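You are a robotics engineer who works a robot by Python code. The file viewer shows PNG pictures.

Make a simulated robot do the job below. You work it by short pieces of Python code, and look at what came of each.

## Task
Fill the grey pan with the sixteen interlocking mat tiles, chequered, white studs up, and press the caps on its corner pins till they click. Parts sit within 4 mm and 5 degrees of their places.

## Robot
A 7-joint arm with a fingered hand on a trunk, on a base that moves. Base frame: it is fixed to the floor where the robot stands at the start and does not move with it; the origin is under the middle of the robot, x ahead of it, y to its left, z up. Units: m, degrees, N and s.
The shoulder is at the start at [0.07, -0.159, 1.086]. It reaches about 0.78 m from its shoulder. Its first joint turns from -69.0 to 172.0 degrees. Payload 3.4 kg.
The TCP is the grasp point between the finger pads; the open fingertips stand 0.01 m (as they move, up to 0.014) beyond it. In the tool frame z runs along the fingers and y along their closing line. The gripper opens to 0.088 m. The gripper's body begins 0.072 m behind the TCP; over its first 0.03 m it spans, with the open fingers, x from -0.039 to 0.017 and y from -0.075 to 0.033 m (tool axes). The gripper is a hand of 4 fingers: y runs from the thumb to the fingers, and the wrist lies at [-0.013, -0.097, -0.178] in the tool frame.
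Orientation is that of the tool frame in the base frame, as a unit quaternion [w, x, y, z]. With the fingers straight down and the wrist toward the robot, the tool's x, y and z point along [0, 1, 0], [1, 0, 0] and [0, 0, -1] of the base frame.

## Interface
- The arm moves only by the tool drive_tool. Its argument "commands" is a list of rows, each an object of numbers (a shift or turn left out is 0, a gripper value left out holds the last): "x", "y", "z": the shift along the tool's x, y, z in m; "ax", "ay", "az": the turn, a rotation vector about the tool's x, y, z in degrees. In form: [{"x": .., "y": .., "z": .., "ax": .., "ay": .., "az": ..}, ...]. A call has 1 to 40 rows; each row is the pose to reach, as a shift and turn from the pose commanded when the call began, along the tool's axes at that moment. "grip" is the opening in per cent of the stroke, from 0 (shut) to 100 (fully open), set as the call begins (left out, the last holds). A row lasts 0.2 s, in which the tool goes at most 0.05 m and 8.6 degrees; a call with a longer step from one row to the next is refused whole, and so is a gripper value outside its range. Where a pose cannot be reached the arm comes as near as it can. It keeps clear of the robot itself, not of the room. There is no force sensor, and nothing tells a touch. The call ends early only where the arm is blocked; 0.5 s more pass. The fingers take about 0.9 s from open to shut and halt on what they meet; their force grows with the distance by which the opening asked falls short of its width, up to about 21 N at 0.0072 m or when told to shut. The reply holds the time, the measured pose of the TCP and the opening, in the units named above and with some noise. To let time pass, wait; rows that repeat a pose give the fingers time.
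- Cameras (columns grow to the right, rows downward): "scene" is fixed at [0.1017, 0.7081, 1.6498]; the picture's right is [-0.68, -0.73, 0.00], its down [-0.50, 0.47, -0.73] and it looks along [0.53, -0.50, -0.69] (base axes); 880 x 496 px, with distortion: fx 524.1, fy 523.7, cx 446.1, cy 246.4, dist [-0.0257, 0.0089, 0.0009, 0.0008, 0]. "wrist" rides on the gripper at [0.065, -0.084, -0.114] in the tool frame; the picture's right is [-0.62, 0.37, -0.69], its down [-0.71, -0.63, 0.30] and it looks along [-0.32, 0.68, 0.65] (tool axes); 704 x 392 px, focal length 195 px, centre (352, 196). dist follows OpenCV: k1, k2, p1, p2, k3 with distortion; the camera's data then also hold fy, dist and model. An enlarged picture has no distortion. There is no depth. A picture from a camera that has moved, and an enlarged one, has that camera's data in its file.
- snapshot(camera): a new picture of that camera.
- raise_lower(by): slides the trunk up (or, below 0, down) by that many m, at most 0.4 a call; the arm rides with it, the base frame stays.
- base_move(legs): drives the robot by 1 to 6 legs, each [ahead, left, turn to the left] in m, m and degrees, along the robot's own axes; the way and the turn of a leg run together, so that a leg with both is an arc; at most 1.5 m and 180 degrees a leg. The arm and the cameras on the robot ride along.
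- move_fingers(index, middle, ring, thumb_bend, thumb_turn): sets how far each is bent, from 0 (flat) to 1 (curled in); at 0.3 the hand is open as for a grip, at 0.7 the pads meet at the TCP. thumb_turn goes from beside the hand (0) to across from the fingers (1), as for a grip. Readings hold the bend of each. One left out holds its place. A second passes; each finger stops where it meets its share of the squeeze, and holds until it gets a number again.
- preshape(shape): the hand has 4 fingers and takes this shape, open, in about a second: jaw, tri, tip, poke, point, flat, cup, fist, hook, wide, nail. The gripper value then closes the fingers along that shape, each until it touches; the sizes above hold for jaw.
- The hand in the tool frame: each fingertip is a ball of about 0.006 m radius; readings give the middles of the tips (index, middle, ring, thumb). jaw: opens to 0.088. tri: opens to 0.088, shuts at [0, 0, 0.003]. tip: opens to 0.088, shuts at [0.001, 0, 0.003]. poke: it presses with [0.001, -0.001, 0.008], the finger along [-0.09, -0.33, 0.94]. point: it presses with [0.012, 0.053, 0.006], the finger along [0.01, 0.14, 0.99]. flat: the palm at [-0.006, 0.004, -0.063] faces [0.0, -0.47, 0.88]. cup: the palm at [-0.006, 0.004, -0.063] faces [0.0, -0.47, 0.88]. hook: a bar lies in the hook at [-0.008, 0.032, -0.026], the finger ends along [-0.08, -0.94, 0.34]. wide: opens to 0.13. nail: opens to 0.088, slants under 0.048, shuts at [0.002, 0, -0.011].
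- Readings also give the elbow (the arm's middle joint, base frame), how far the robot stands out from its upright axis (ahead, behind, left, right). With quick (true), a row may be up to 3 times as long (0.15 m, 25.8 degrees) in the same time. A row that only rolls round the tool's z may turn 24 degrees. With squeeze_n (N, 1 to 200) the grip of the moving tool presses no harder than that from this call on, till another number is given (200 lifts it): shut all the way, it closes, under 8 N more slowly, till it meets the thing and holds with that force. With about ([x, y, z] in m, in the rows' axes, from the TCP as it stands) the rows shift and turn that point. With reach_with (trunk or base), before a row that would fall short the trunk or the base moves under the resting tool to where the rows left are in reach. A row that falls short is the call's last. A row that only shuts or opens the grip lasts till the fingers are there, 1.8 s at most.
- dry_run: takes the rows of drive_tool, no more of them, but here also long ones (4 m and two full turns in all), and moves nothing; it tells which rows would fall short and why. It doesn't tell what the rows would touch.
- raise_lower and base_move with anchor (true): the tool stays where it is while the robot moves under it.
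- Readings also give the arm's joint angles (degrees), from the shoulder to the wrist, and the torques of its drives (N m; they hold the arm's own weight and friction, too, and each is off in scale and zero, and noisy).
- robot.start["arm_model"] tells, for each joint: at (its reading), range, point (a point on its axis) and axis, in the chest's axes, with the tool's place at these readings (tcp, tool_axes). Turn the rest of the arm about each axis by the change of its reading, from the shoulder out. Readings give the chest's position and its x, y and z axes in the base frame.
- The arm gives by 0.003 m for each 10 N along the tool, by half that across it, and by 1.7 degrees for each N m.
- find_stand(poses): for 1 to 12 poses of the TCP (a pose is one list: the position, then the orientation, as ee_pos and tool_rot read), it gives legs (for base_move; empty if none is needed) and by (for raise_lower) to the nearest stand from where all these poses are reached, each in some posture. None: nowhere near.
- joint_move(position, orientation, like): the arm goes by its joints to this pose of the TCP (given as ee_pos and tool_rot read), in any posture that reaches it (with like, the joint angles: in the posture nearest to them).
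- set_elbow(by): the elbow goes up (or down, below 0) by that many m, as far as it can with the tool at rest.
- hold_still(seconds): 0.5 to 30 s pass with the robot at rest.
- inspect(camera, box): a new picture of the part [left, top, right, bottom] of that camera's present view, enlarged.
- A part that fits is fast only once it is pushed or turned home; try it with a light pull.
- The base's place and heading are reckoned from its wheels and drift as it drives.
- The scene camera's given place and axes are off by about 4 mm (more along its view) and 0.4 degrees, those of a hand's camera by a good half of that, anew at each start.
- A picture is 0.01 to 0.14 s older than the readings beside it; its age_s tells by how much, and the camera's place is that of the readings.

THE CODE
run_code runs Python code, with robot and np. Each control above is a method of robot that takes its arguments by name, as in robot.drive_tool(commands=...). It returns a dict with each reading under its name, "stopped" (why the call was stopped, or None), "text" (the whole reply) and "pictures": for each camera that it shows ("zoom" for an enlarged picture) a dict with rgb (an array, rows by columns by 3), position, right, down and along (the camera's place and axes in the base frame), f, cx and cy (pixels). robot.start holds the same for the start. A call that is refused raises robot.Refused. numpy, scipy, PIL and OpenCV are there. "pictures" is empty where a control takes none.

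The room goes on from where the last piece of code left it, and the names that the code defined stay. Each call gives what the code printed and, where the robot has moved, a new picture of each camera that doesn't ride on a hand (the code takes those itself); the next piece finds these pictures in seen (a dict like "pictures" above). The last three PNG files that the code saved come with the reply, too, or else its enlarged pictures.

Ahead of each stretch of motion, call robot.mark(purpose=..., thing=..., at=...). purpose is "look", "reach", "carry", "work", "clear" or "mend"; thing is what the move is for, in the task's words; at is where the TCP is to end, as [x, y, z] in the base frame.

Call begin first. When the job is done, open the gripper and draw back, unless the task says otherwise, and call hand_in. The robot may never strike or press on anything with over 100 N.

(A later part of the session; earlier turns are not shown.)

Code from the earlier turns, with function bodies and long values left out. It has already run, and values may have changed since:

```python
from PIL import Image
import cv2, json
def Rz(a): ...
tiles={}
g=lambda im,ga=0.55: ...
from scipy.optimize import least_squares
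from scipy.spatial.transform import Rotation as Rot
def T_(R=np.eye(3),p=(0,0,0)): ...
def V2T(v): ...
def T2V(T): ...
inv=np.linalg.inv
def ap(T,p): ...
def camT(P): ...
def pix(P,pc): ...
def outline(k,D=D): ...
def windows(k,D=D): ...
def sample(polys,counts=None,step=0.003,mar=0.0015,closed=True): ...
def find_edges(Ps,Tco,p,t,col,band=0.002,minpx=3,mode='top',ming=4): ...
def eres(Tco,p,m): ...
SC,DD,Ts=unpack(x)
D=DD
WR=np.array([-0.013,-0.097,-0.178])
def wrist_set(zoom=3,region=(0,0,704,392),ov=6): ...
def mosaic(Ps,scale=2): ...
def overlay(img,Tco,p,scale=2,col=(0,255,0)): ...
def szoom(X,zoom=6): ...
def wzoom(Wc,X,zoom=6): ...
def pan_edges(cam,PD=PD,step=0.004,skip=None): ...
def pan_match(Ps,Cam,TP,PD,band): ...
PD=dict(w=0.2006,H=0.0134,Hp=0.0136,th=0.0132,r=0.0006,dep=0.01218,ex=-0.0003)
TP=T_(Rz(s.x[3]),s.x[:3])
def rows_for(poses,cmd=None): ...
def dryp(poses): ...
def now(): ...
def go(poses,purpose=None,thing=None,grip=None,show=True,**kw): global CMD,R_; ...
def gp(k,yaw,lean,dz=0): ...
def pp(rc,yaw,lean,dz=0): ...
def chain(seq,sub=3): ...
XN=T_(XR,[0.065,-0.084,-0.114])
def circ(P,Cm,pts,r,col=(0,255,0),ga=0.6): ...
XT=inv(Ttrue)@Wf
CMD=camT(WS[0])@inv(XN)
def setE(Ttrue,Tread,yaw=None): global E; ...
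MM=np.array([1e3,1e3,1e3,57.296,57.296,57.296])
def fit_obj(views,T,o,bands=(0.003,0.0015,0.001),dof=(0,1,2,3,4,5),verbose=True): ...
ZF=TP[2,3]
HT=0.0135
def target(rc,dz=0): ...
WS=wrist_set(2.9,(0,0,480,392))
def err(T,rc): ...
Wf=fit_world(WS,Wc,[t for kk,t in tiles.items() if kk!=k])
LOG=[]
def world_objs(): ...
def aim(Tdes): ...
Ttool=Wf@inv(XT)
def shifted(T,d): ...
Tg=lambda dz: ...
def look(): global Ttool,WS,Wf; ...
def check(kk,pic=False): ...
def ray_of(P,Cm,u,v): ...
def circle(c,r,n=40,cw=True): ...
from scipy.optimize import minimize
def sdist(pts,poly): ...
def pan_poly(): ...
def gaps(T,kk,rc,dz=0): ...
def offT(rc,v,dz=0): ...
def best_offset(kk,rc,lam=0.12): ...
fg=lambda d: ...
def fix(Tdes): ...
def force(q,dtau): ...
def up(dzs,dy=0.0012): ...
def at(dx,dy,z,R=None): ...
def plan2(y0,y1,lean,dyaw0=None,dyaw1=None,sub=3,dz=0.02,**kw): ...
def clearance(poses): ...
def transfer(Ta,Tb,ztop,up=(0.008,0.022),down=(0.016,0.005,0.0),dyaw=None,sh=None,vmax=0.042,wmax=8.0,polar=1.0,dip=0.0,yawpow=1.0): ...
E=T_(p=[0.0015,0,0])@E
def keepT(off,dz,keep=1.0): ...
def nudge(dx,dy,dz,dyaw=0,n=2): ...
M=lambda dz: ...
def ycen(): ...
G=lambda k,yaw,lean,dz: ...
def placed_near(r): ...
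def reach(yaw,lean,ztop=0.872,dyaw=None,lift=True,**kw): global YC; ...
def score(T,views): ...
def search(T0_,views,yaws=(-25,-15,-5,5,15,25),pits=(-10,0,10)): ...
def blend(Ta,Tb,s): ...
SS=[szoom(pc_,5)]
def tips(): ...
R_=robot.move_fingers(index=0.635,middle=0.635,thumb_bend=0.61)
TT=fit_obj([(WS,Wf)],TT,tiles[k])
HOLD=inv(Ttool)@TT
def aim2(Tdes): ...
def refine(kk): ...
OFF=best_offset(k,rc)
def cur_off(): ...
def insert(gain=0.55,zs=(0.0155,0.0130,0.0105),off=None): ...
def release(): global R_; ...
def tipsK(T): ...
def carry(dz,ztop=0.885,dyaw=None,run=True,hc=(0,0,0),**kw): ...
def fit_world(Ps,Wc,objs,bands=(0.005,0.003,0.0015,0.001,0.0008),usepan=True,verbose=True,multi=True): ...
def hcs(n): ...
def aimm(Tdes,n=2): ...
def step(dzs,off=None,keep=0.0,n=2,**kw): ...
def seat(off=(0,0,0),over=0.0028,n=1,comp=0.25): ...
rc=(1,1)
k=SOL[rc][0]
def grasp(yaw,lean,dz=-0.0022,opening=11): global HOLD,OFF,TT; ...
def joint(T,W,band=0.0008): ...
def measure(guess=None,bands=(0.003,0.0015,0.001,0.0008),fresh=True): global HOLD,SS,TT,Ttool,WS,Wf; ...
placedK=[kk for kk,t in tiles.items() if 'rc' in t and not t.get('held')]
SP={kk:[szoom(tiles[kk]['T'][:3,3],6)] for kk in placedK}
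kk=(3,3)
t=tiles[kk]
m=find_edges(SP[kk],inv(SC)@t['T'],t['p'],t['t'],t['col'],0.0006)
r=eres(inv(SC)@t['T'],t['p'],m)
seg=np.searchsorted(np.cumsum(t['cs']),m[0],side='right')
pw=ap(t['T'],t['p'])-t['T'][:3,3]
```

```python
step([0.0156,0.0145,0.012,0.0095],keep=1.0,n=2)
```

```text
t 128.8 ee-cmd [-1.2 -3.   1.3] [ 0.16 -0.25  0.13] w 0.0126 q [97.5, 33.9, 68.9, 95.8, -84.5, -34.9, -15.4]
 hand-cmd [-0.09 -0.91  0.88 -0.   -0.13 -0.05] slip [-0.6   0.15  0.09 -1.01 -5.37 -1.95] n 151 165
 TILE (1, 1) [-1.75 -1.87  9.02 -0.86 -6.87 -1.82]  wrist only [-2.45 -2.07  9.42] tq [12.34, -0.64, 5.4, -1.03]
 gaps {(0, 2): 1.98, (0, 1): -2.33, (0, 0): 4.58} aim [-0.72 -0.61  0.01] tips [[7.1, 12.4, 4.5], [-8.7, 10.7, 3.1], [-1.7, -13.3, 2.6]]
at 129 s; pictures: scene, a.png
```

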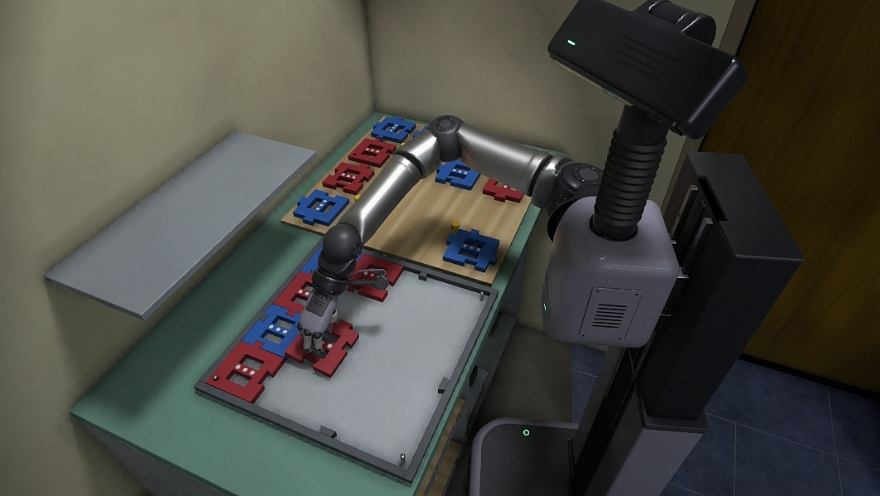

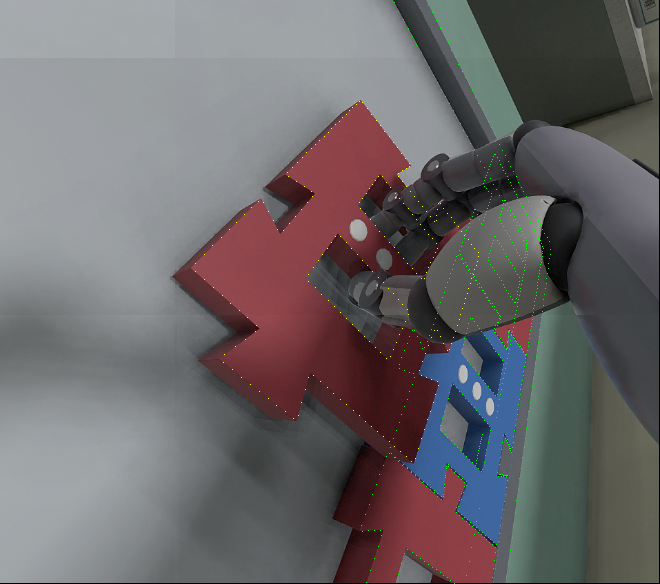

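```python
prevl=None
for i,l in enumerate(LOG):
    C_=l['E']@l['cmd']; Tt_=l['W']@inv(XT); e=(Tt_[:3,3]-C_[:3,3])*1e3; ew=(ap(Tt_,WR)-ap(C_,WR))*1e3; er=np.degrees(Rot.from_matrix(Tt_[:3,:3]@C_[:3,:3].T).as_rotvec())
    if prevl is not None and np.linalg.norm(C_[:3,3]-pC[:3,3])<0.02:
        print(i,'z%5.1f'%((C_[2,3]-ZF-HT)*1e3),'dcmd',((C_[:3,3]-pC[:3,3])*1e3).round(1),'dwrist',((ap(C_,WR)-ap(pC,WR))*1e3).round(1),'| de',(e-pe).round(1),'dew',(ew-pew).round(1),'der',(er-per).round(2),'dq',(np.array(l['r']['joint angles'])-prevl['r']['joint angles']).round(1))
    else: print(i,'---- e',e.round(1),'er',er.round(2))
    prevl=l;pC=C_;pe=e;pew=ew;per=er
```

```text
0 ---- e [ 1.4 -4.3 -0.9] er [-0.3   0.19 -0.  ]
1 z  6.3 dcmd [ -0.1   1.1 -10.5] dwrist [ -2.1   0.2 -11. ] | de [ 0.7  0.3 -1.2] dew [ 0.4  0.3 -1.2] der [ 0.01  0.04 -0.27] dq [-1.2  1.9  1.6  0.   0.7 -2.6 -1.7]
2 z  6.3 dcmd [0. 0. 0.] dwrist [0. 0. 0.] | de [-0.2  0.2  0. ] dew [-0.3  0.1 -0. ] der [ 0.03 -0.03  0.01] dq [0. 0. 0. 0. 0. 0. 0.]
3 z  1.9 dcmd [-0.6 -0.8 -4.4] dwrist [-0.1 -0.5 -4.2] | de [-0.4 -0.1 -0.4] dew [-0.3 -0.7 -0.8] der [ 0.2  -0.07  0.22] dq [-0.8  0.5  0.1 -0.1  0.2 -0.1 -1.2]
4 z  1.9 dcmd [0. 0. 0.] dwrist [0. 0. 0.] | de [-0.3  0.3 -0. ] dew [-0.2  0.4  0. ] der [-0.03  0.04 -0.03] dq [ 0.1 -0.1  0.   0.1  0.   0.   0.1]
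5 z  1.9 dcmd [0. 0. 0.] dwrist [0. 0. 0.] | de [ 0.3 -0.4 -0.5] dew [ 0.2 -0.8 -0.7] der [ 0.13 -0.02 -0.04] dq [-0.2  0.1  0.1 -0.2  0.   0.  -0.1]
6 ---- e [-1.4 -2.8 -1.2] er [-0.18 -0.08  0.19]
7 z  9.2 dcmd [  1.4   2.8 -14.7] dwrist [  1.6   2.6 -14.7] | de [3.2 0.  0.6] dew [2.9 0.9 0.5] der [-0.01 -0.05 -0.47] dq [-1.2  2.8  3.1 -0.7  4.3 -0.6 -2.7]
8 ---- e [1.3 0.8 0.1] er [-0.14 -0.23 -0.1 ]
9 z 16.7 dcmd [ -0.5   0.8 -11. ] dwrist [ -0.1   2.2 -11.7] | de [-0.4 -0.2 -0.9] dew [ 0.1 -0.1 -0.9] der [-0.05  0.18  0.03] dq [-1.9 -0.5 -0.5 -0.9  0.4  0.2  1.5]
10 z  9.5 dcmd [ 0.3  0.1 -7.2] dwrist [ 0.3  0.1 -7.2] | de [0.2 0.1 0.4] dew [0.2 0.1 0.4] der [-0.03  0.12  0.17] dq [-1.1  0.  -0.2 -0.6  0.   0.3  0.3]
11 z  1.2 dcmd [ 0.1 -0.5 -8.2] dwrist [-4.8 -0.5 -8.9] | de [0.1 0.4 0.8] dew [-0.2 -0.3  1.2] der [ 0.25 -0.23 -0.19] dq [-0.2 -0.7 -0.5  1.4 -0.2  2.8  1.9]
12 z  0.0 dcmd [-0.2 -0.7 -1.2] dwrist [-0.2 -0.7 -1.2] | de [0.3 0.4 1. ] dew [0.5 0.6 0.9] der [-0.06  0.03 -0.04] dq [-0.1  0.  -0.1 -0.1  0.  -0.1 -0.1]
13 z  0.0 dcmd [0. 0. 0.] dwrist [0. 0. 0.] | de [-0.5  0.1 -0.1] dew [-0.5  0.2 -0.2] der [-0.04 -0.01 -0.01] dq [0.  0.  0.  0.  0.1 0.  0. ]
14 z 15.0 dcmd [-0.  -1.2 15. ] dwrist [-0.  -1.2 15. ] | de [-0.4 -0.2 -0.6] dew [-0.2 -0.6 -0.4] der [0.12 0.06 0.01] dq [ 2.3  0.   0.1  1.4  0.3 -0.6 -0.9]
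15 ---- e [2.3 1.3 3.6] er [ 0.22 -0.3   0.16]
16 ---- e [ 4.   1.7 -0.4] er [-0.14  0.02 -0.04]
17 ---- e [-0.6 -0.5  0.2] er [-0.28  0.11 -0.12]
18 z 15.7 dcmd [ 3.  -1.5 -4.6] dwrist [ 4.3 -6.1 -7.1] | de [-0.3 -1.   0.7] dew [ 0.1 -0.9  0.8] der [-0.03  0.09  0.07] dq [-1.7  0.6  1.3 -1.3  1.7 -0.3 -2.5]
19 z 13.8 dcmd [ 0.3  0.9 -1.9] dwrist [-0.1  0.8 -2. ] | de [ 0.1  0.3 -1.3] dew [ 0.5  0.4 -1.2] der [-0.04  0.07  0.08] dq [-1.4  0.2  1.9 -0.3 -1.9 -0.5  0.7]
20 z 16.2 dcmd [-0.3  0.   2.4] dwrist [-4.4 -0.3  2. ] | de [ 0.1 -0.2 -0.5] dew [-1.  -1.2 -1.1] der [ 0.33 -0.27 -0.16] dq [ 1.   0.9 -0.9  2.2 -1.1  2.5  2.1]
21 z 16.2 dcmd [0. 0. 0.] dwrist [0. 0. 0.] | de [ 0.2 -0.2  0.2] dew [-0.1 -0.3  0.1] der [ 0.04 -0.03 -0.12] dq [0.  0.  0.  0.  0.  0.  0.1]
22 z 16.3 dcmd [-0.5  0.7  0.1] dwrist [-1.3  1.7  0.6] | de [-0.1  0.5  0.3] dew [0.3 0.8 0.5] der [-0.11  0.08  0.08] dq [ 0.5 -0.3 -0.6  0.2 -0.4  0.2  1.1]
23 z 17.3 dcmd [ 0.3 -0.3  1. ] dwrist [2.  3.4 3.2] | de [-0.6  0.8  0.5] dew [-0.2  0.6  0.4] der [0.06 0.07 0.07] dq [ 0.4 -1.  -0.2 -0.9 -0.1 -1.6 -0.3]
24 z 16.2 dcmd [ 1.  -0.9 -1. ] dwrist [-0.1 -0.8 -1. ] | de [ 0.4 -0.9 -0.2] dew [ 0.6 -0.7 -0.1] der [-0.07 -0.01  0.11] dq [ 0.   0.2 -0.2 -0.1  0.   0.3  0.2]
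25 z  9.9 dcmd [-0.4  1.1 -6.3] dwrist [-0.6  1.1 -6.3] | de [ 0.6  0.2 -1.7] dew [ 1.   0.3 -1.6] der [-0.02  0.03  0.17] dq [-1.  -0.5 -0.1 -0.6  0.2  0.7 -0.6]
26 z  0.7 dcmd [-0.5 -0.7 -9.3] dwrist [ -2.1  -2.4 -10.3] | de [0.3 0.7 0.8] dew [0.1 1.3 1.2] der [-0.19  0.01 -0.13] dq [-0.9  0.2 -0.2  0.4 -0.3  1.7 -0.6]
27 z  1.7 dcmd [-0.  -0.4  1. ] dwrist [ 0.4 -0.5  1. ] | de [-0.2  0.5 -1.1] dew [-1.2  0.1 -1.4] der [ 0.14 -0.15 -0.29] dq [0.  0.2 0.  0.3 0.  0.2 0. ]
28 z  3.2 dcmd [0.  0.  1.5] dwrist [0.  0.  1.5] | de [ 0.3 -0.5  0.4] dew [ 0.4 -0.5  0.4] der [-0.01  0.02  0.01] dq [ 0.3  0.   0.  -0.1  0.1 -0.3  0. ]
29 z  1.0 dcmd [-0.4 -0.3 -2.2] dwrist [-0.1 -0.4 -2.2] | de [-0.2 -0.2  1.1] dew [ 0.2 -0.5  0.9] der [ 0.08 -0.04  0.31] dq [-0.3  0.2  0.2  0.1  0.2 -0.1 -0.9]
30 z -1.0 dcmd [ 0.  0. -2.] dwrist [ 0.  0. -2.] | de [-0.8 -0.1  1.3] dew [-1.  -0.2  1.2] der [ 0.03 -0.08  0.02] dq [ 0.   0.2 -0.1  0.3 -0.1  0.3  0.1]
31 z -1.0 dcmd [0. 0. 0.] dwrist [0. 0. 0.] | de [-1.3  0.6 -1. ] dew [-1.   0.6 -1. ] der [-0.    0.06  0.1 ] dq [-0.1  0.  -0.1  0.1  0.1  0.  -0.1]
32 ---- e [-0.1  0.4 -0.8] er [-0.17 -0.04 -0.09]
33 ---- e [-1.5 -1.1 -0.2] er [-0.12 -0.2  -0.35]
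34 ---- e [-0.6 -0.5  1.8] er [ 0.18 -0.24 -0.2 ]
35 z  3.0 dcmd [0. 0. 0.] dwrist [0. 0. 0.] | de [-0.2 -0.  -1.9] dew [ 0.9  0.6 -1.5] der [-0.21  0.29  0.13] dq [-0.2 -0.1  0.1 -0.2  0.2 -0.5 -0.4]
36 z -1.8 dcmd [ 0.1 -1.1 -4.9] dwrist [10.2  1.2 -3. ] | de [-0.4  0.1  2. ] dew [-1.6 -0.3  1.8] der [ 0.12 -0.34 -0.08] dq [-1.9 -0.9  2.  -3.8  2.8 -3.9 -3.3]
37 z -2.8 dcmd [ 0.4  0.  -1. ] dwrist [ 0.4  0.  -1. ] | de [ 0.7 -0.7 -0.1] dew [ 0.6 -0.7 -0.1] der [ 0.01  0.   -0.07] dq [-0.1  0.   0.  -0.2  0.   0.  -0.1]
38 ---- e [-0.2 -0.8 -1.8] er [-0.17 -0.34  0.  ]
39 z 18.4 dcmd [-0.2  0.3 -1.4] dwrist [-2.1 -2.2 -2.9] | de [ 0.3  0.4 -0. ] dew [ 0.8  0.1 -0.1] der [ 0.09  0.31 -0.31] dq [-0.1  0.6 -0.2  0.8  0.1  1.5  1.2]
40 z 11.7 dcmd [-0.2 -0.2 -6.7] dwrist [ 0.1 -0.2 -6.7] | de [0.5 0.1 2.3] dew [0.2 0.2 2.4] der [-0.04  0.02 -0.22] dq [-0.5 -0.2 -0.1 -0.3  0.   0.4 -0.4]
41 z  3.3 dcmd [-0.3 -0.3 -8.3] dwrist [-0.3 -1.  -8.7] | de [-0.4 -0.6 -2.7] dew [-1.3 -0.9 -2.9] der [ 0.08 -0.35  0.1 ] dq [-1.2  0.3 -0.1  0.4 -0.1  1.4 -1.3]
42 z -0.7 dcmd [ 1.1  0.1 -4. ] dwrist [ 1.1  0.1 -4. ] | de [-0.9 -0.2  1.7] dew [-0.7 -0.4  1.6] der [ 0.06  0.06 -0.01] dq [-0.4 -0.1  0.1 -0.5  0.2  0.  -0.4]
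43 ---- e [-1.9 -0.3  1.6] er [-0.28 -0.35 -0.04]
44 z  4.1 dcmd [  1.7   0.4 -19.8] dwrist [  2.8  -0.5 -19.2] | de [-0.1  2.2  1.5] dew [0.3 2.3 1.7] der [-0.02  0.11 -0.04] dq [ 0.5  0.4 -3.  -0.5 -0.6  2.2 -0.3]
45 z  3.7 dcmd [-0.   0.  -0.5] dwrist [-0.   0.  -0.5] | de [ 0.3 -0.7 -0.3] dew [ 0.2 -0.7 -0.4] der [ 0.01 -0.05 -0.04] dq [ 0.1 -0.1 -0.1 -0.2 -0.1  0.2  0. ]
46 ---- e [ 2.8  0.9 -1.6] er [0.18 0.48 0.3 ]
47 z 28.9 dcmd [0. 0. 0.] dwrist [0. 0. 0.] | de [-1.2  0.2  0.6] dew [-4.9  1.6  0.9] der [-0.36 -0.8  -0.75] dq [0. 0. 0. 0. 0. 0. 0.]
48 z 26.3 dcmd [-2.9 -2.4 -2.6] dwrist [-16.7  -9.8  -9.2] | de [-1.7 -1.4 -0.4] dew [ 0.1 -1.9 -0.4] der [0.08 0.28 0.54] dq [ 2.4  6.2 -4.1 13.4 -4.1  9.9  9.1]
49 z 25.4 dcmd [ 1.1  0.4 -0.9] dwrist [ 7.9 -3.3 -1.9] | de [ 1.1  0.  -0. ] dew [ 0.5  0.1 -0.1] der [ 0.03 -0.06 -0.26] dq [-2.1 -0.4  3.2 -3.3  2.6 -2.5 -7.7]
50 z 17.3 dcmd [ 0.3  0.7 -8.1] dwrist [-0.8  0.6 -8.4] | de [-0.1 -0.8  1.1] dew [-0.4 -0.5  1.2] der [-0.08 -0.04 -0.07] dq [-0.4  0.  -0.8  0.2 -0.3  1.3  1. ]
51 z 15.5 dcmd [-0.5  0.8 -1.8] dwrist [-0.2  0.7 -1.8] | de [-0.8  0.1 -0.1] dew [-0.9  0.3  0.1] der [-0.08  0.01 -0.1 ] dq [ 0.4  0.2  0.7  0.6 -1.  -0.5  1. ]
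52 z  9.2 dcmd [ 0.5  0.1 -6.2] dwrist [ 0.6  0.1 -6.2] | de [-0.5 -0.6  0.6] dew [-0.4 -1.2  0.3] der [0.19 0.01 0.04] dq [-0.7 -0.1 -0.2 -0.2  0.1  0.5 -0.5]
53 z -3.9 dcmd [  1.7   0.7 -13.1] dwrist [  4.   -0.9 -13.8] | de [-0.  -0.2  2.2] dew [-1.1  0.1  2.2] der [-0.08 -0.27 -0.13] dq [-2.  -1.   1.  -2.9  1.2 -0.1 -2.8]
54 ---- e [-2.6 -0.3  1.7] er [-0.13 -0.29 -0.33]
55 ---- e [-3.1 -0.1  3.4] er [ 0.27 -0.15 -0.04]
56 z  3.0 dcmd [ 0. -0. -1.] dwrist [ 0. -0. -1.] | de [ 1.3  0.3 -0. ] dew [ 1.   0.3 -0. ] der [ 0.01 -0.02 -0.11] dq [-0.1 -0.1 -0.1 -0.2  0.2  0.2  0. ]
57 ---- e [0.5 0.9 0.2] er [0.01 0.02 0.05]
58 z 15.5 dcmd [-1.5 -0.7 -4.4] dwrist [-1.4 -1.  -4.6] | de [-0.3 -0.8 -1.1] dew [-1.4 -0.6 -1.1] der [-0.03 -0.2  -0.3 ] dq [-0.1  0.2 -0.9  0.7 -1.4  1.1  1.6]
59 z  9.1 dcmd [ 0.   0.5 -6.3] dwrist [-0.8  0.6 -6.3] | de [-0. -1.  0.] dew [ 0.7 -1.1  0. ] der [0.01 0.06 0.29] dq [-0.5 -0.1 -0.5 -0.2 -0.5  0.8  0.1]
at 129 s; pictures: none, as the robot has not moved
```

```python
Tb=keepT(OFF,0.0165,0.05)
go([aimm(shifted(TT,[0,0,0.003]),1),aimm(shifted(blend(TT,Tb,0.55),[0,0,0.003]),2),aimm(shifted(Tb,[0,0,0.001]),3),aimm(Tb,3)],'mend','mat tile'); measure(); print(fg(gaps(TT,k,rc,-HT)),tipsK(TT)); check((2,0))
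```

```text
t 130.0 ee-cmd [-1.3 -3.8  3. ] [-0.04  0.16 -0.07] w 0.012 q [94.1, 33.8, 74.0, 89.9, -71.1, -40.5, -27.9]
 hand-cmd [-0.33 -0.79  1.26 -0.13  0.1  -0.04] slip [ 0.29  0.2  -0.15  0.37  2.73  0.37] n 156 174
 TILE (1, 1) [-0.35 -1.18 15.62  0.46  2.59  0.47]  wrist only [-0.57 -1.42 15.86] tq [12.55, -0.9, 5.94, -0.88]
{(0, 2): 0.58, (0, 1): 0.42, (0, 0): 2.51} [[7.8, 12.3, 3.3], [-8.0, 10.6, 3.7], [-2.1, -13.3, 3.0]]
placed (0, 1) [-0.49 -0.32  0.43] n 187 med 0.23
at 130 s; pictures: scene, a.png
```

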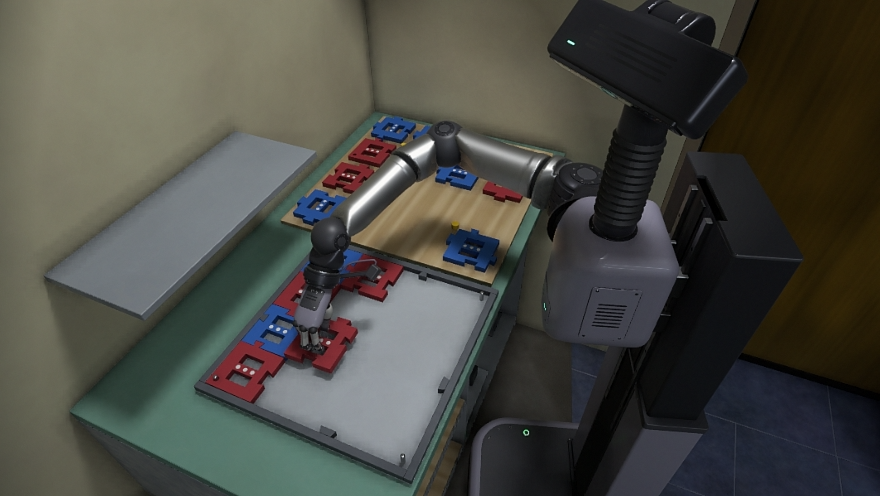

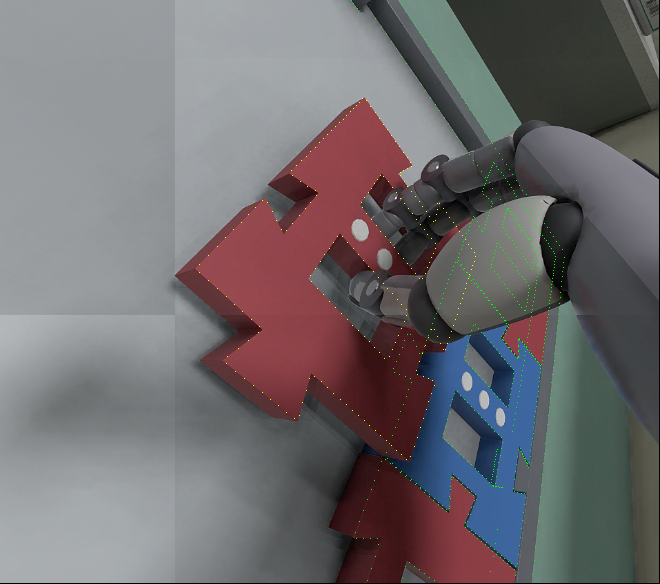

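```python
c=cur_off(); print(c)
go([aimm(keepT(c+[0.05,0.15,-0.05],0.012,1.0),1),aimm(keepT(c+[0.1,0.3,-0.15],0.0085,0.7),1)],'carry','mat tile'); measure(); print(fg(gaps(TT,k,rc,-HT)))
```

```text
[-0.8405 -1.0979  0.47  ]
t 131.0 ee-cmd [-0.8 -3.4  1.9] [-0.01  0.15  0.01] w 0.0122 q [94.0, 33.6, 73.1, 90.2, -72.4, -39.3, -27.4]
 hand-cmd [-0.32 -1.36  0.93 -0.09  0.11 -0.17] slip [-0.68 -0.06 -0.55 -1.42 -9.65  0.07] n 152 174
 TILE (1, 1) [-1.11 -1.49  8.29 -1.1  -7.84  0.52]  wrist only [-1.37 -1.74  8.57] tq [12.66, -0.49, 5.35, -0.91]
{(0, 2): -0.35, (0, 1): -0.18, (0, 0): 2.28}
at 131 s; pictures: scene, a.png
```

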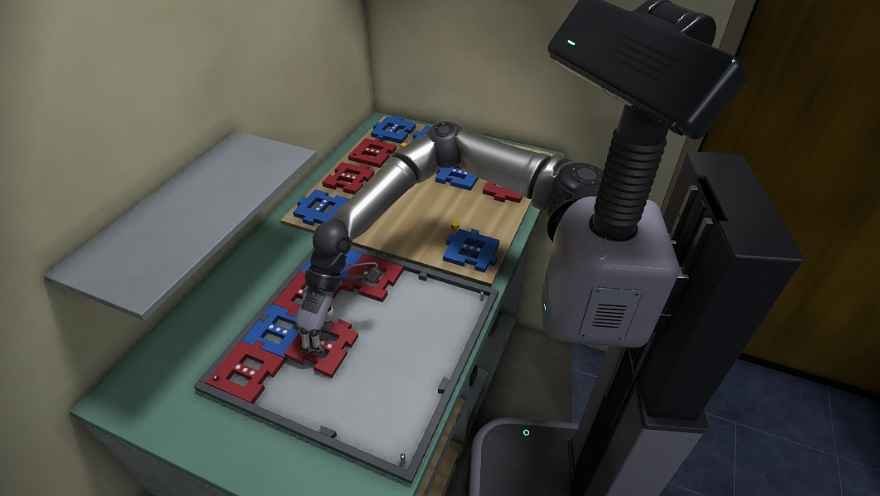

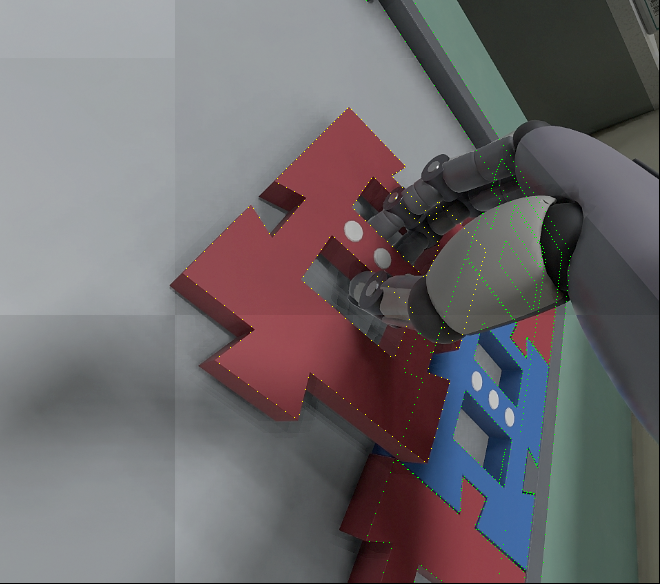

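```python
J=ap(target(rc),[0,0,0])+[0.044,-0.014,0]
def draw(P,Cm,items,ga=0.55,sc=3,box=None):
    im=g(P['rgb'],ga); box=box or (0,0,im.shape[1],im.shape[0]); im=cv2.resize(im[box[1]:box[3],box[0]:box[2]],None,fx=sc,fy=sc,interpolation=cv2.INTER_CUBIC)
    for T,pts,col in items:
        for u in (pix(P,ap(inv(Cm)@T,pts))-box[:2]+.5)*sc-.5: cv2.circle(im,(int(round(u[0])),int(round(u[1]))),1,col,-1)
    return im
dn=lambda kk:sample([outline(kk,D)],step=0.0015,mar=0.0002)[0]
items=[(tiles[2,0]['T'],dn((2,0)),(0,255,0)),(TT,dn(k),(255,255,0))]
Image.fromarray(draw(szoom(J,6),SC,items,box=(240,100,640,400))).save('a.png')
Image.fromarray(draw(wzoom(Wf,J+[0,-0.015,0],5),Wf,items,sc=2)).save('b.png')
```

```text
at 131 s; pictures: a.png, b.png
```

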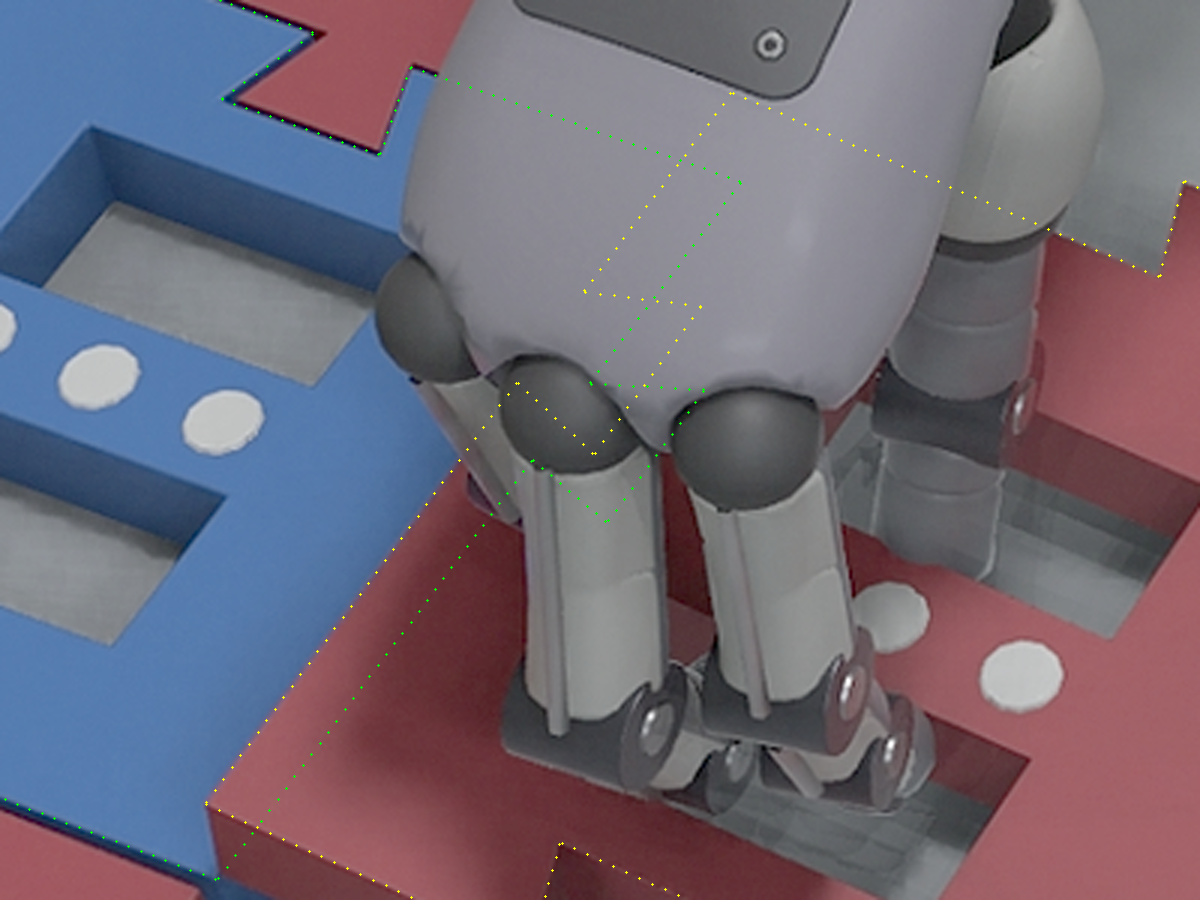

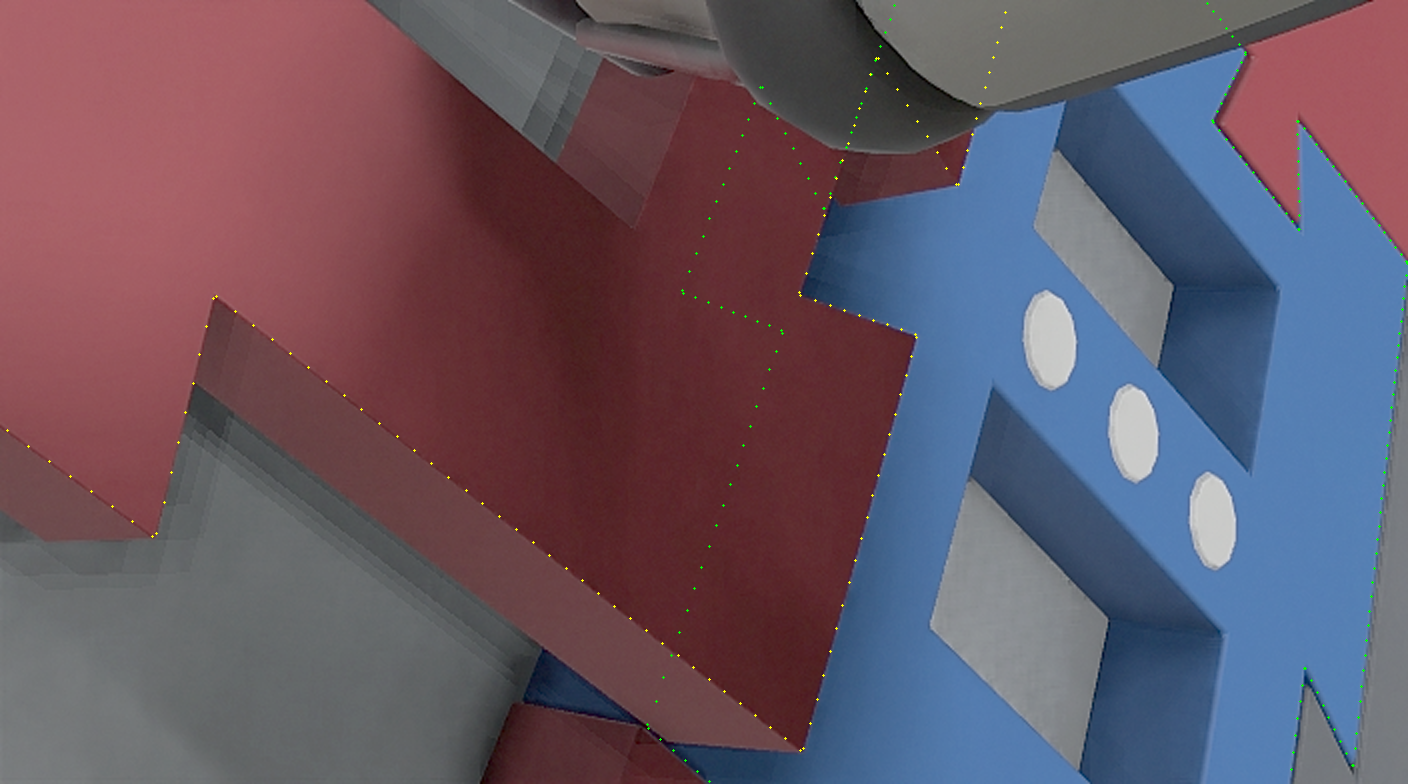

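```python
print(tipsK(TT))
kb=(2,0); WB=[wzoom(Wf,tiles[kb]['T'][:3,3]+[0,dy,0],6) for dy in (-0.035,0,0.035)]
SB=[szoom(tiles[kb]['T'][:3,3],6)]
print('wrist',err(fit_obj([(WB,Wf)],tiles[kb]['T'],tiles[kb],bands=(0.001,0.0006)),(0,1)))
print('both',err(fit_obj([(WB,Wf),(SB,SC)],tiles[kb]['T'],tiles[kb],bands=(0.001,0.0006)),(0,1)))
# windows only: these edges have no neighbour beside them
def winobj(kk):
    p,t,_=sample(windows(kk,D),step=0.001); return dict(p=p,t=t,col=tiles[kk]['col'])
for kk in placedK:
    S_=[szoom(tiles[kk]['T'][:3,3],6)]; T=tiles[kk]['T']
    try: print(tiles[kk]['rc'],'outline',err(T,tiles[kk]['rc'])[[0,1,5]],'windows',err(fit_obj([(S_,SC)],T,winobj(kk),bands=(0.001,0.0006),dof=(0,1,5),verbose=False),tiles[kk]['rc'])[[0,1,5]])
    except Exception as e: print(e)
```

```text
[[5.5, 11.9, 3.2], [-8.7, 10.6, 3.1], [-2.9, -13.3, 2.4]]
 obj n [173] med 0.16 inl 169 sd [0.02 0.05 0.03 0.01 0.01 0.02]
wrist [-0.31 -0.31 -0.11  0.05 -0.12  0.36]
 obj n [173, 192] med 0.22 inl 357 sd [0.01 0.02 0.01 0.01 0.01 0.01]
both [-0.42 -0.36 -0.04  0.06 -0.08  0.39]
(0, 2) outline [-0.92 -0.31 -0.17] windows [-0.99 -0.24 -0.18]
(0, 1) outline [-0.49 -0.32  0.43] windows [-0.42 -0.28  0.37]
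(1, 3) outline [-0.56  0.55 -0.06] windows [-0.72  0.67 -0.15]
(0, 3) outline [-0.33  0.29 -0.19] windows [-0.55  0.54  0.55]
(0, 0) outline [ 0.18 -0.13 -0.43] windows [ 0.11 -0.19 -0.41]
at 131 s; pictures: 988_zoom.png, 989_zoom.png, 990_zoom.png
```

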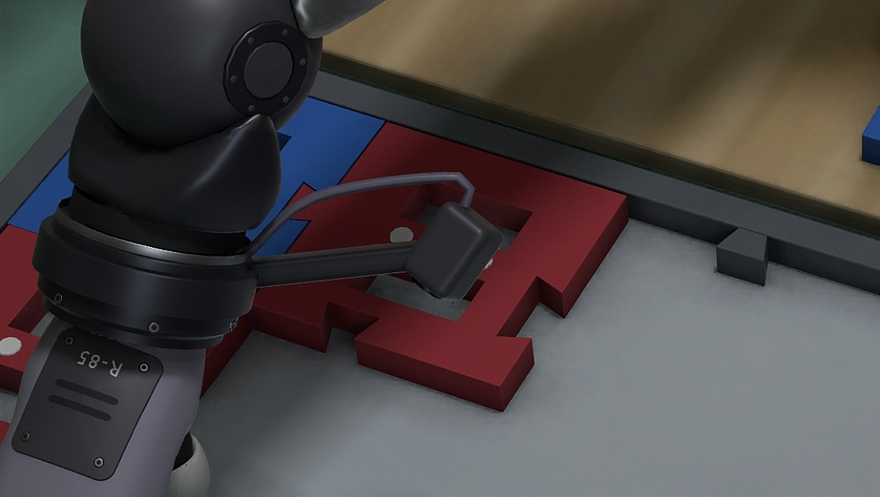

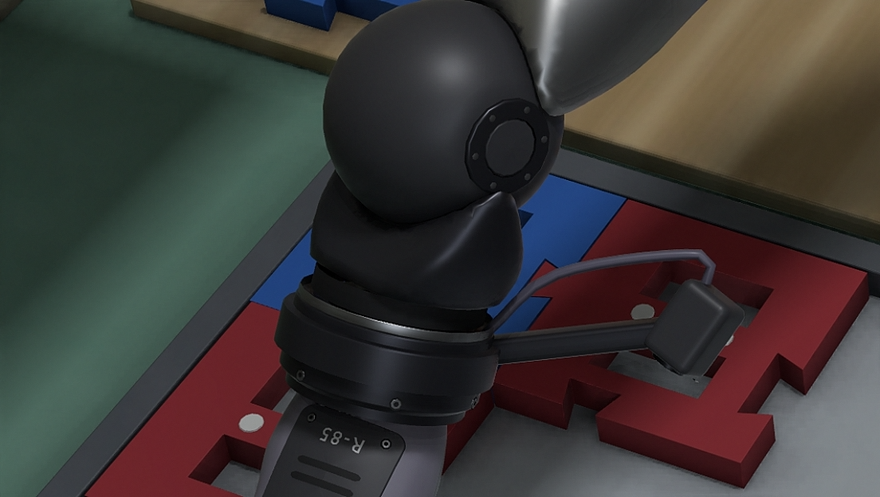

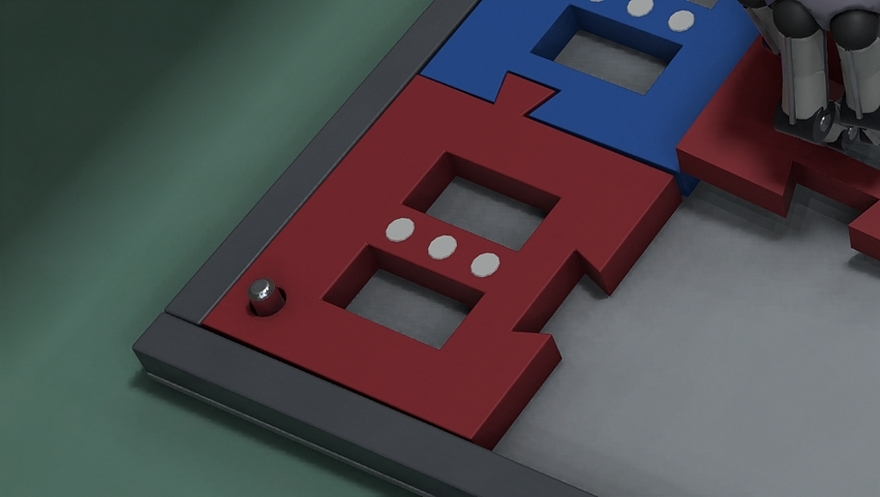

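```python
tiles[kb]['T']=offT((0,1),[-0.43,-0.32,0.39]); OFF=best_offset(k,rc,lam=0.03); print(OFF,fg(gaps(offT(rc,OFF),k,rc)))
Tb=keepT(OFF+[0,0.1,0],0.0172,0.33)
Tb[:2,3]=offT(rc,OFF+[-0.3,0.1,0])[:2,3]
go([aimm(shifted(TT,[0,0,0.004]),1),aimm(shifted(blend(TT,Tb,0.55),[0,0,0.0035]),2),aimm(shifted(Tb,[0,0,0.001]),3),aimm(Tb,3)],'mend','mat tile'); measure(); print(fg(gaps(TT,k,rc,-HT)),tipsK(TT),cur_off())
```

```text
[-0.1984 -0.7071  0.3709] {(0, 2): 0.49, (0, 1): 0.45, (0, 0): 1.69}
t 132.5 ee-cmd [-1.7 -3.3  1.8] [-0.01  0.16  0.09] w 0.0118 q [92.5, 33.2, 76.1, 86.1, -65.1, -43.8, -31.6]
 hand-cmd [-0.7  -1.38  0.76 -0.02  0.11  0.13] slip [ 0.38 -0.64 -0.31  1.1   4.32  0.36] n 158 177
 TILE (1, 1) [ 0.36 -1.6  17.14  0.65  1.82  0.54]  wrist only [ 0.13 -1.79 17.39] tq [13.08, 0.06, 5.76, -0.58]
{(0, 2): -0.11, (0, 1): 0.26, (0, 0): 2.21} [[7.7, 11.0, 2.5], [-8.0, 11.4, 3.5], [-1.2, -13.2, 2.9]] [ 0.015  -1.4833  0.54  ]
at 132 s; pictures: scene, a.png
```

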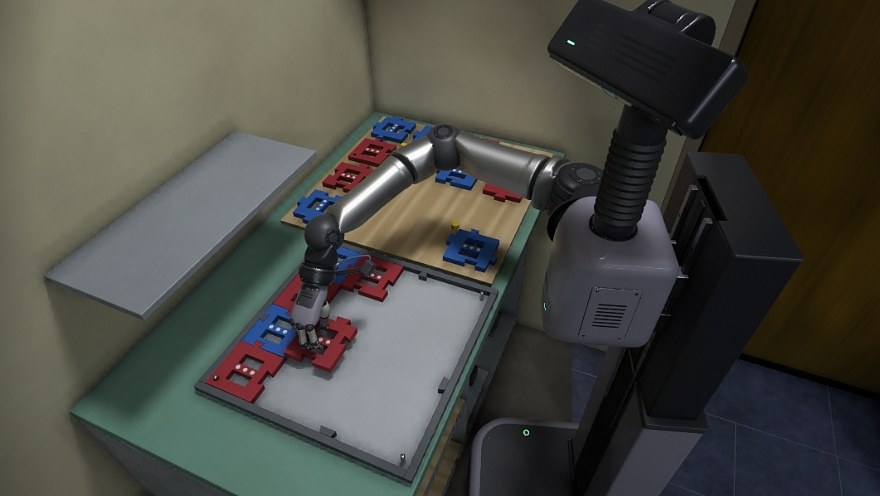

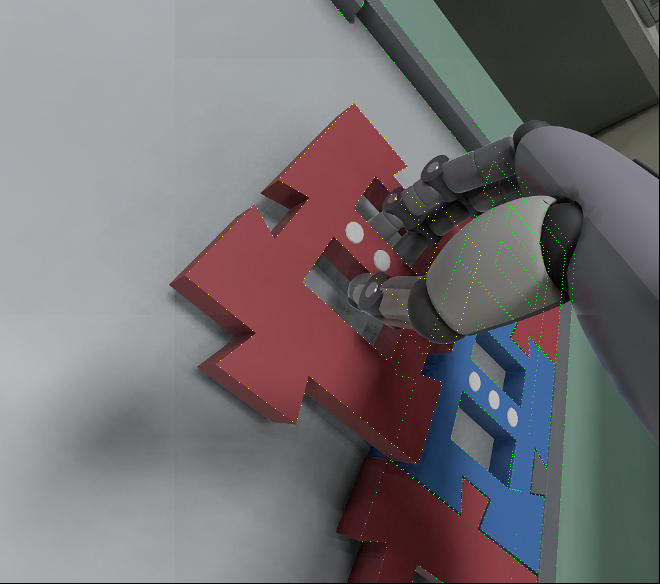

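```python
def best_offset(kk,rc,lam=0.1,center=(0,0,0)):
    def cost(v):
        gg=np.array(list(gaps(offT(rc,v),kk,rc).values())+[0.002])*1e3; d=np.array(v)-center
        return np.log(np.exp(-gg*12).sum())/12+lam*(d@d)
    best=None
    for st in ([0,0,0],[-0.6,-0.5,0],[-0.6,0.5,0],[0.4,0,0]):
        s=minimize(cost,st,method='Nelder-Mead',options=dict(initial_simplex=np.vstack([np.zeros(3),0.3*np.eye(3)])+st,xatol=0.01,fatol=0.001))
        if best is None or s.fun<best.fun: best=s
    return best.x
OFF=best_offset(k,rc,0.06); print(OFF,fg(gaps(offT(rc,OFF),k,rc)))
step([0.017],keep=1.0,n=1,off=OFF+[0,0.1,0]); print(cur_off())
```

```text
[-0.6309 -0.6539 -0.0678] {(0, 2): 0.64, (0, 1): 0.51, (0, 0): 1.98}
t 133.1 ee-cmd [-0.8 -4.3  1. ] [-0.2   0.01  0.09] w 0.0119 q [92.8, 33.2, 75.7, 86.6, -65.5, -43.2, -30.5]
 hand-cmd [-0.03 -1.45  0.34 -0.07  0.1  -0.06] slip [-0.18  0.53  0.04 -0.56 -0.39 -0.28] n 157 178
 TILE (1, 1) [-1.12 -0.24 17.49  0.15  1.41 -0.15]  wrist only [-1.19 -0.49 17.71] tq [13.73, 0.09, 5.48, -0.36]
 gaps {(0, 2): 1.62, (0, 1): -0.14, (0, 0): 2.25} aim [-0.63 -0.55 -0.07] tips [[6.0, 11.3, 2.7], [-7.9, 11.2, 2.6], [-1.1, -13.4, 3.0]]
[-1.3855 -0.2118 -0.15  ]
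at 133 s; pictures: scene, a.png
```

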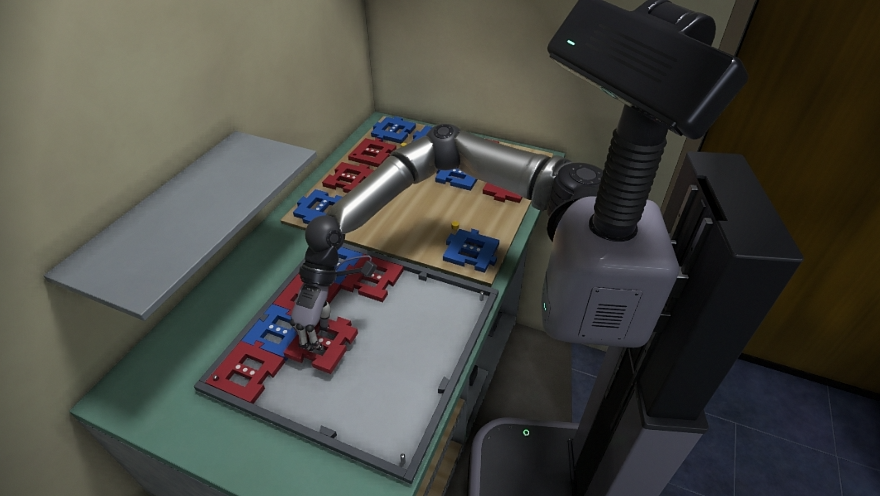

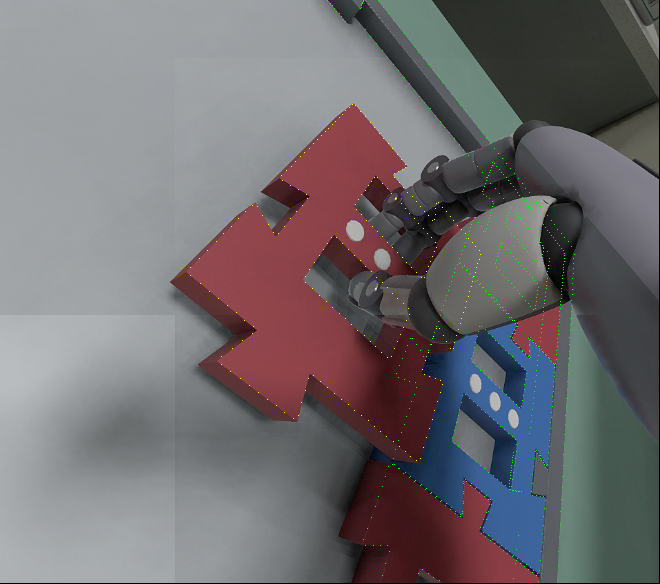

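```python
def mingap(): return min(gaps(TT,k,rc,-HT).values())*1e3
def mate_z():
    # lowest height of the underside over anything it must pass
    pts=sample([outline(k,D)],step=0.004,mar=0.0005)[0]; W_=ap(TT,pts-[0,0,HT]); near=np.zeros(len(pts),bool)
    if 0 in rc or 3 in rc: near|=np.abs(sdist(W_[:,:2],pan_poly()))<0.003
    for k2,t in tiles.items():
        if k2!=k and 'rc' in t and max(abs(t['rc'][0]-rc[0]),abs(t['rc'][1]-rc[1]))==1: near|=sdist(W_[:,:2],ap(t['T'],outline(k2,D))[:,:2])<0.003
    if not near.any(): near[:]=True
    z=(W_[near,2]-ZF)*1e3; return z.min(),z.max()
def tweak(gain=0.8,zgoal=15.8,off=None):
    off=OFF if off is None else np.array(off); c=cur_off(); d=(off-c)*gain
    if abs(d[2])<0.2: d[2]=0
    dz=zgoal-mate_z()[0]; dz=0 if abs(dz)<0.6 else dz*0.7
    p=TT[:3,3]; M=T_(p=p+np.array([d[0],d[1],dz])*1e-3)@T_(Rz(np.radians(d[2])))@T_(p=-p)
    go([M@now()],'carry','mat tile',show=False); measure(); print('  d',d.round(2),'now',cur_off().round(2),'gap %.2f'%mingap(),'mate z',np.round(mate_z(),1))
def plunge(depth=9.5,gain=0.3):
    d=(OFF-cur_off())*gain; dz=depth-mate_z()[1]
    go([shifted(now(),np.array([d[0],d[1],dz])*1e-3)],'carry','mat tile',show=False); measure(); print('  plunged: now',cur_off().round(2),'gap %.2f'%mingap(),'mate z',np.round(mate_z(),1))
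    return mate_z()[1]<12.8
tweak()
```

```text
hand-cmd [ 0.45 -1.16  0.39 -0.11  0.06  0.04] slip [ 0.11 -0.2  -0.2   0.42  0.13 -0.16] n 157 178
 TILE (1, 1) [-0.89 -0.51 17.27  0.6   1.51 -0.42]  wrist only [-1.02 -0.74 17.52] tq [13.3, -0.33, 5.82, -0.68]
  d [ 0.6  -0.35  0.  ] now [-1.18 -0.4  -0.42] gap 0.22 mate z [15.5 16.5]
at 134 s; pictures: scene, a.png
```

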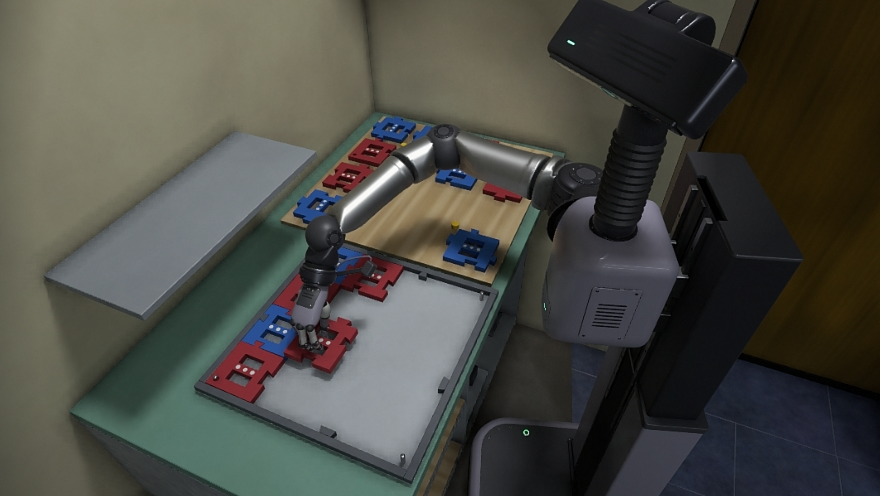

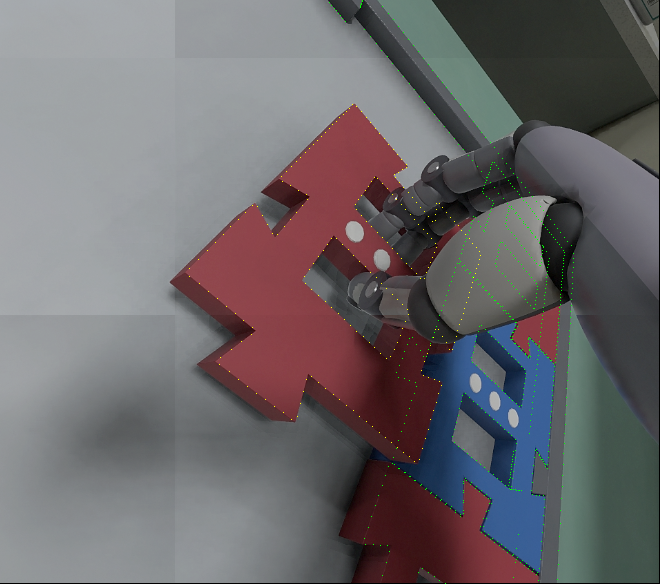

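```python
tweak(0.9,off=OFF+[0,0.1,-0.1])
if mingap()>0.3: print(plunge())
```

```text
hand-cmd [-0.7  -1.34  0.21 -0.09  0.03  0.27] slip [ 0.04 -0.37 -0.38  0.1   0.09  0.43] n 158 176
 TILE (1, 1) [ 0.79 -1.18 17.01  0.68  1.58  0.  ]  wrist only [ 0.66 -1.44 17.25] tq [13.66, -0.45, 5.72, -0.69]
  d [ 0.49 -0.14  0.23] now [ 0.49 -1.05  0.  ] gap -0.36 mate z [15.1 16.3]
at 135 s; pictures: scene, a.png
```

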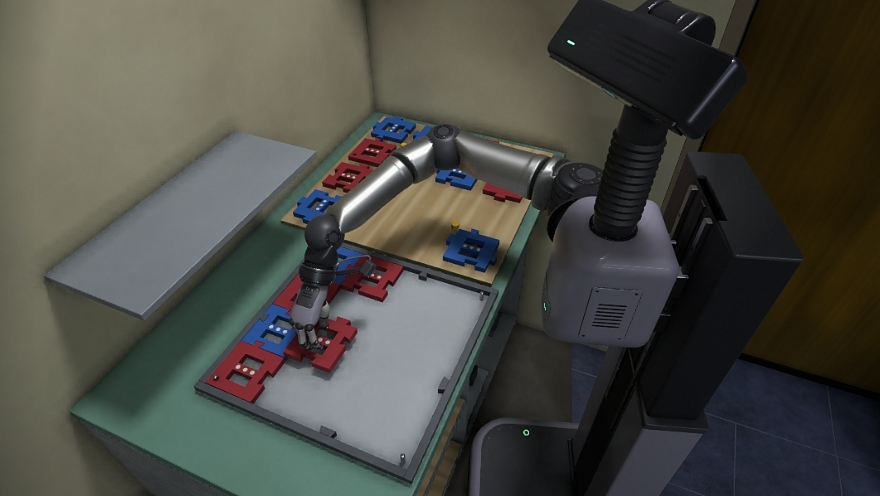

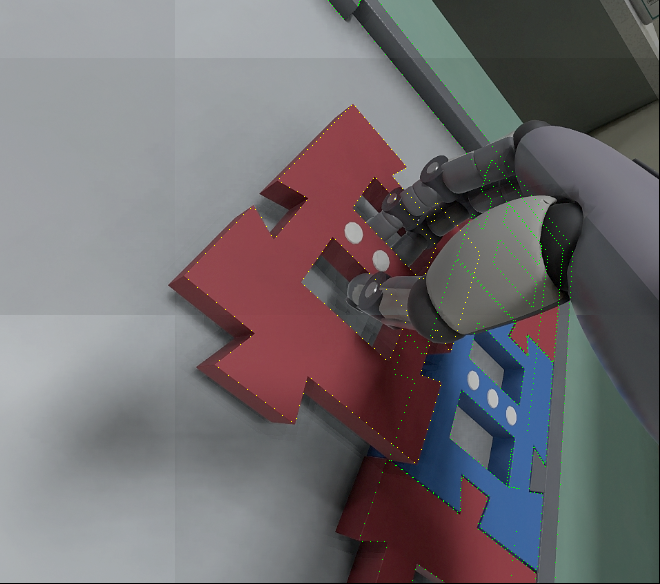

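```python
import inspect as _i
measure(); print(cur_off(),OFF,mingap(),mate_z(),fg(gaps(TT,k,rc,-HT)))
Image.fromarray(g(szoom(TP[:3,3],2.2)['rgb'],0.8)).save('b.png')
```

```text
hand-cmd [-0.71 -1.35  0.21 -0.1   0.03  0.26] slip [ 0.  0. -0.  0. -0.  0.] n 157 176
 TILE (1, 1) [ 0.79 -1.18 17.01  0.69  1.58  0.01]  wrist only [ 0.66 -1.43 17.24] tq [13.66, -0.45, 5.72, -0.69]
[ 0.4934 -1.0543  0.01  ] [-0.6309 -0.6539 -0.0678] -0.3550557646417039 (np.float64(15.057880532593826), np.float64(16.259366594550627)) {(0, 2): -0.13, (0, 1): -0.36, (0, 0): 1.97}
at 135 s; pictures: a.png, b.png
```

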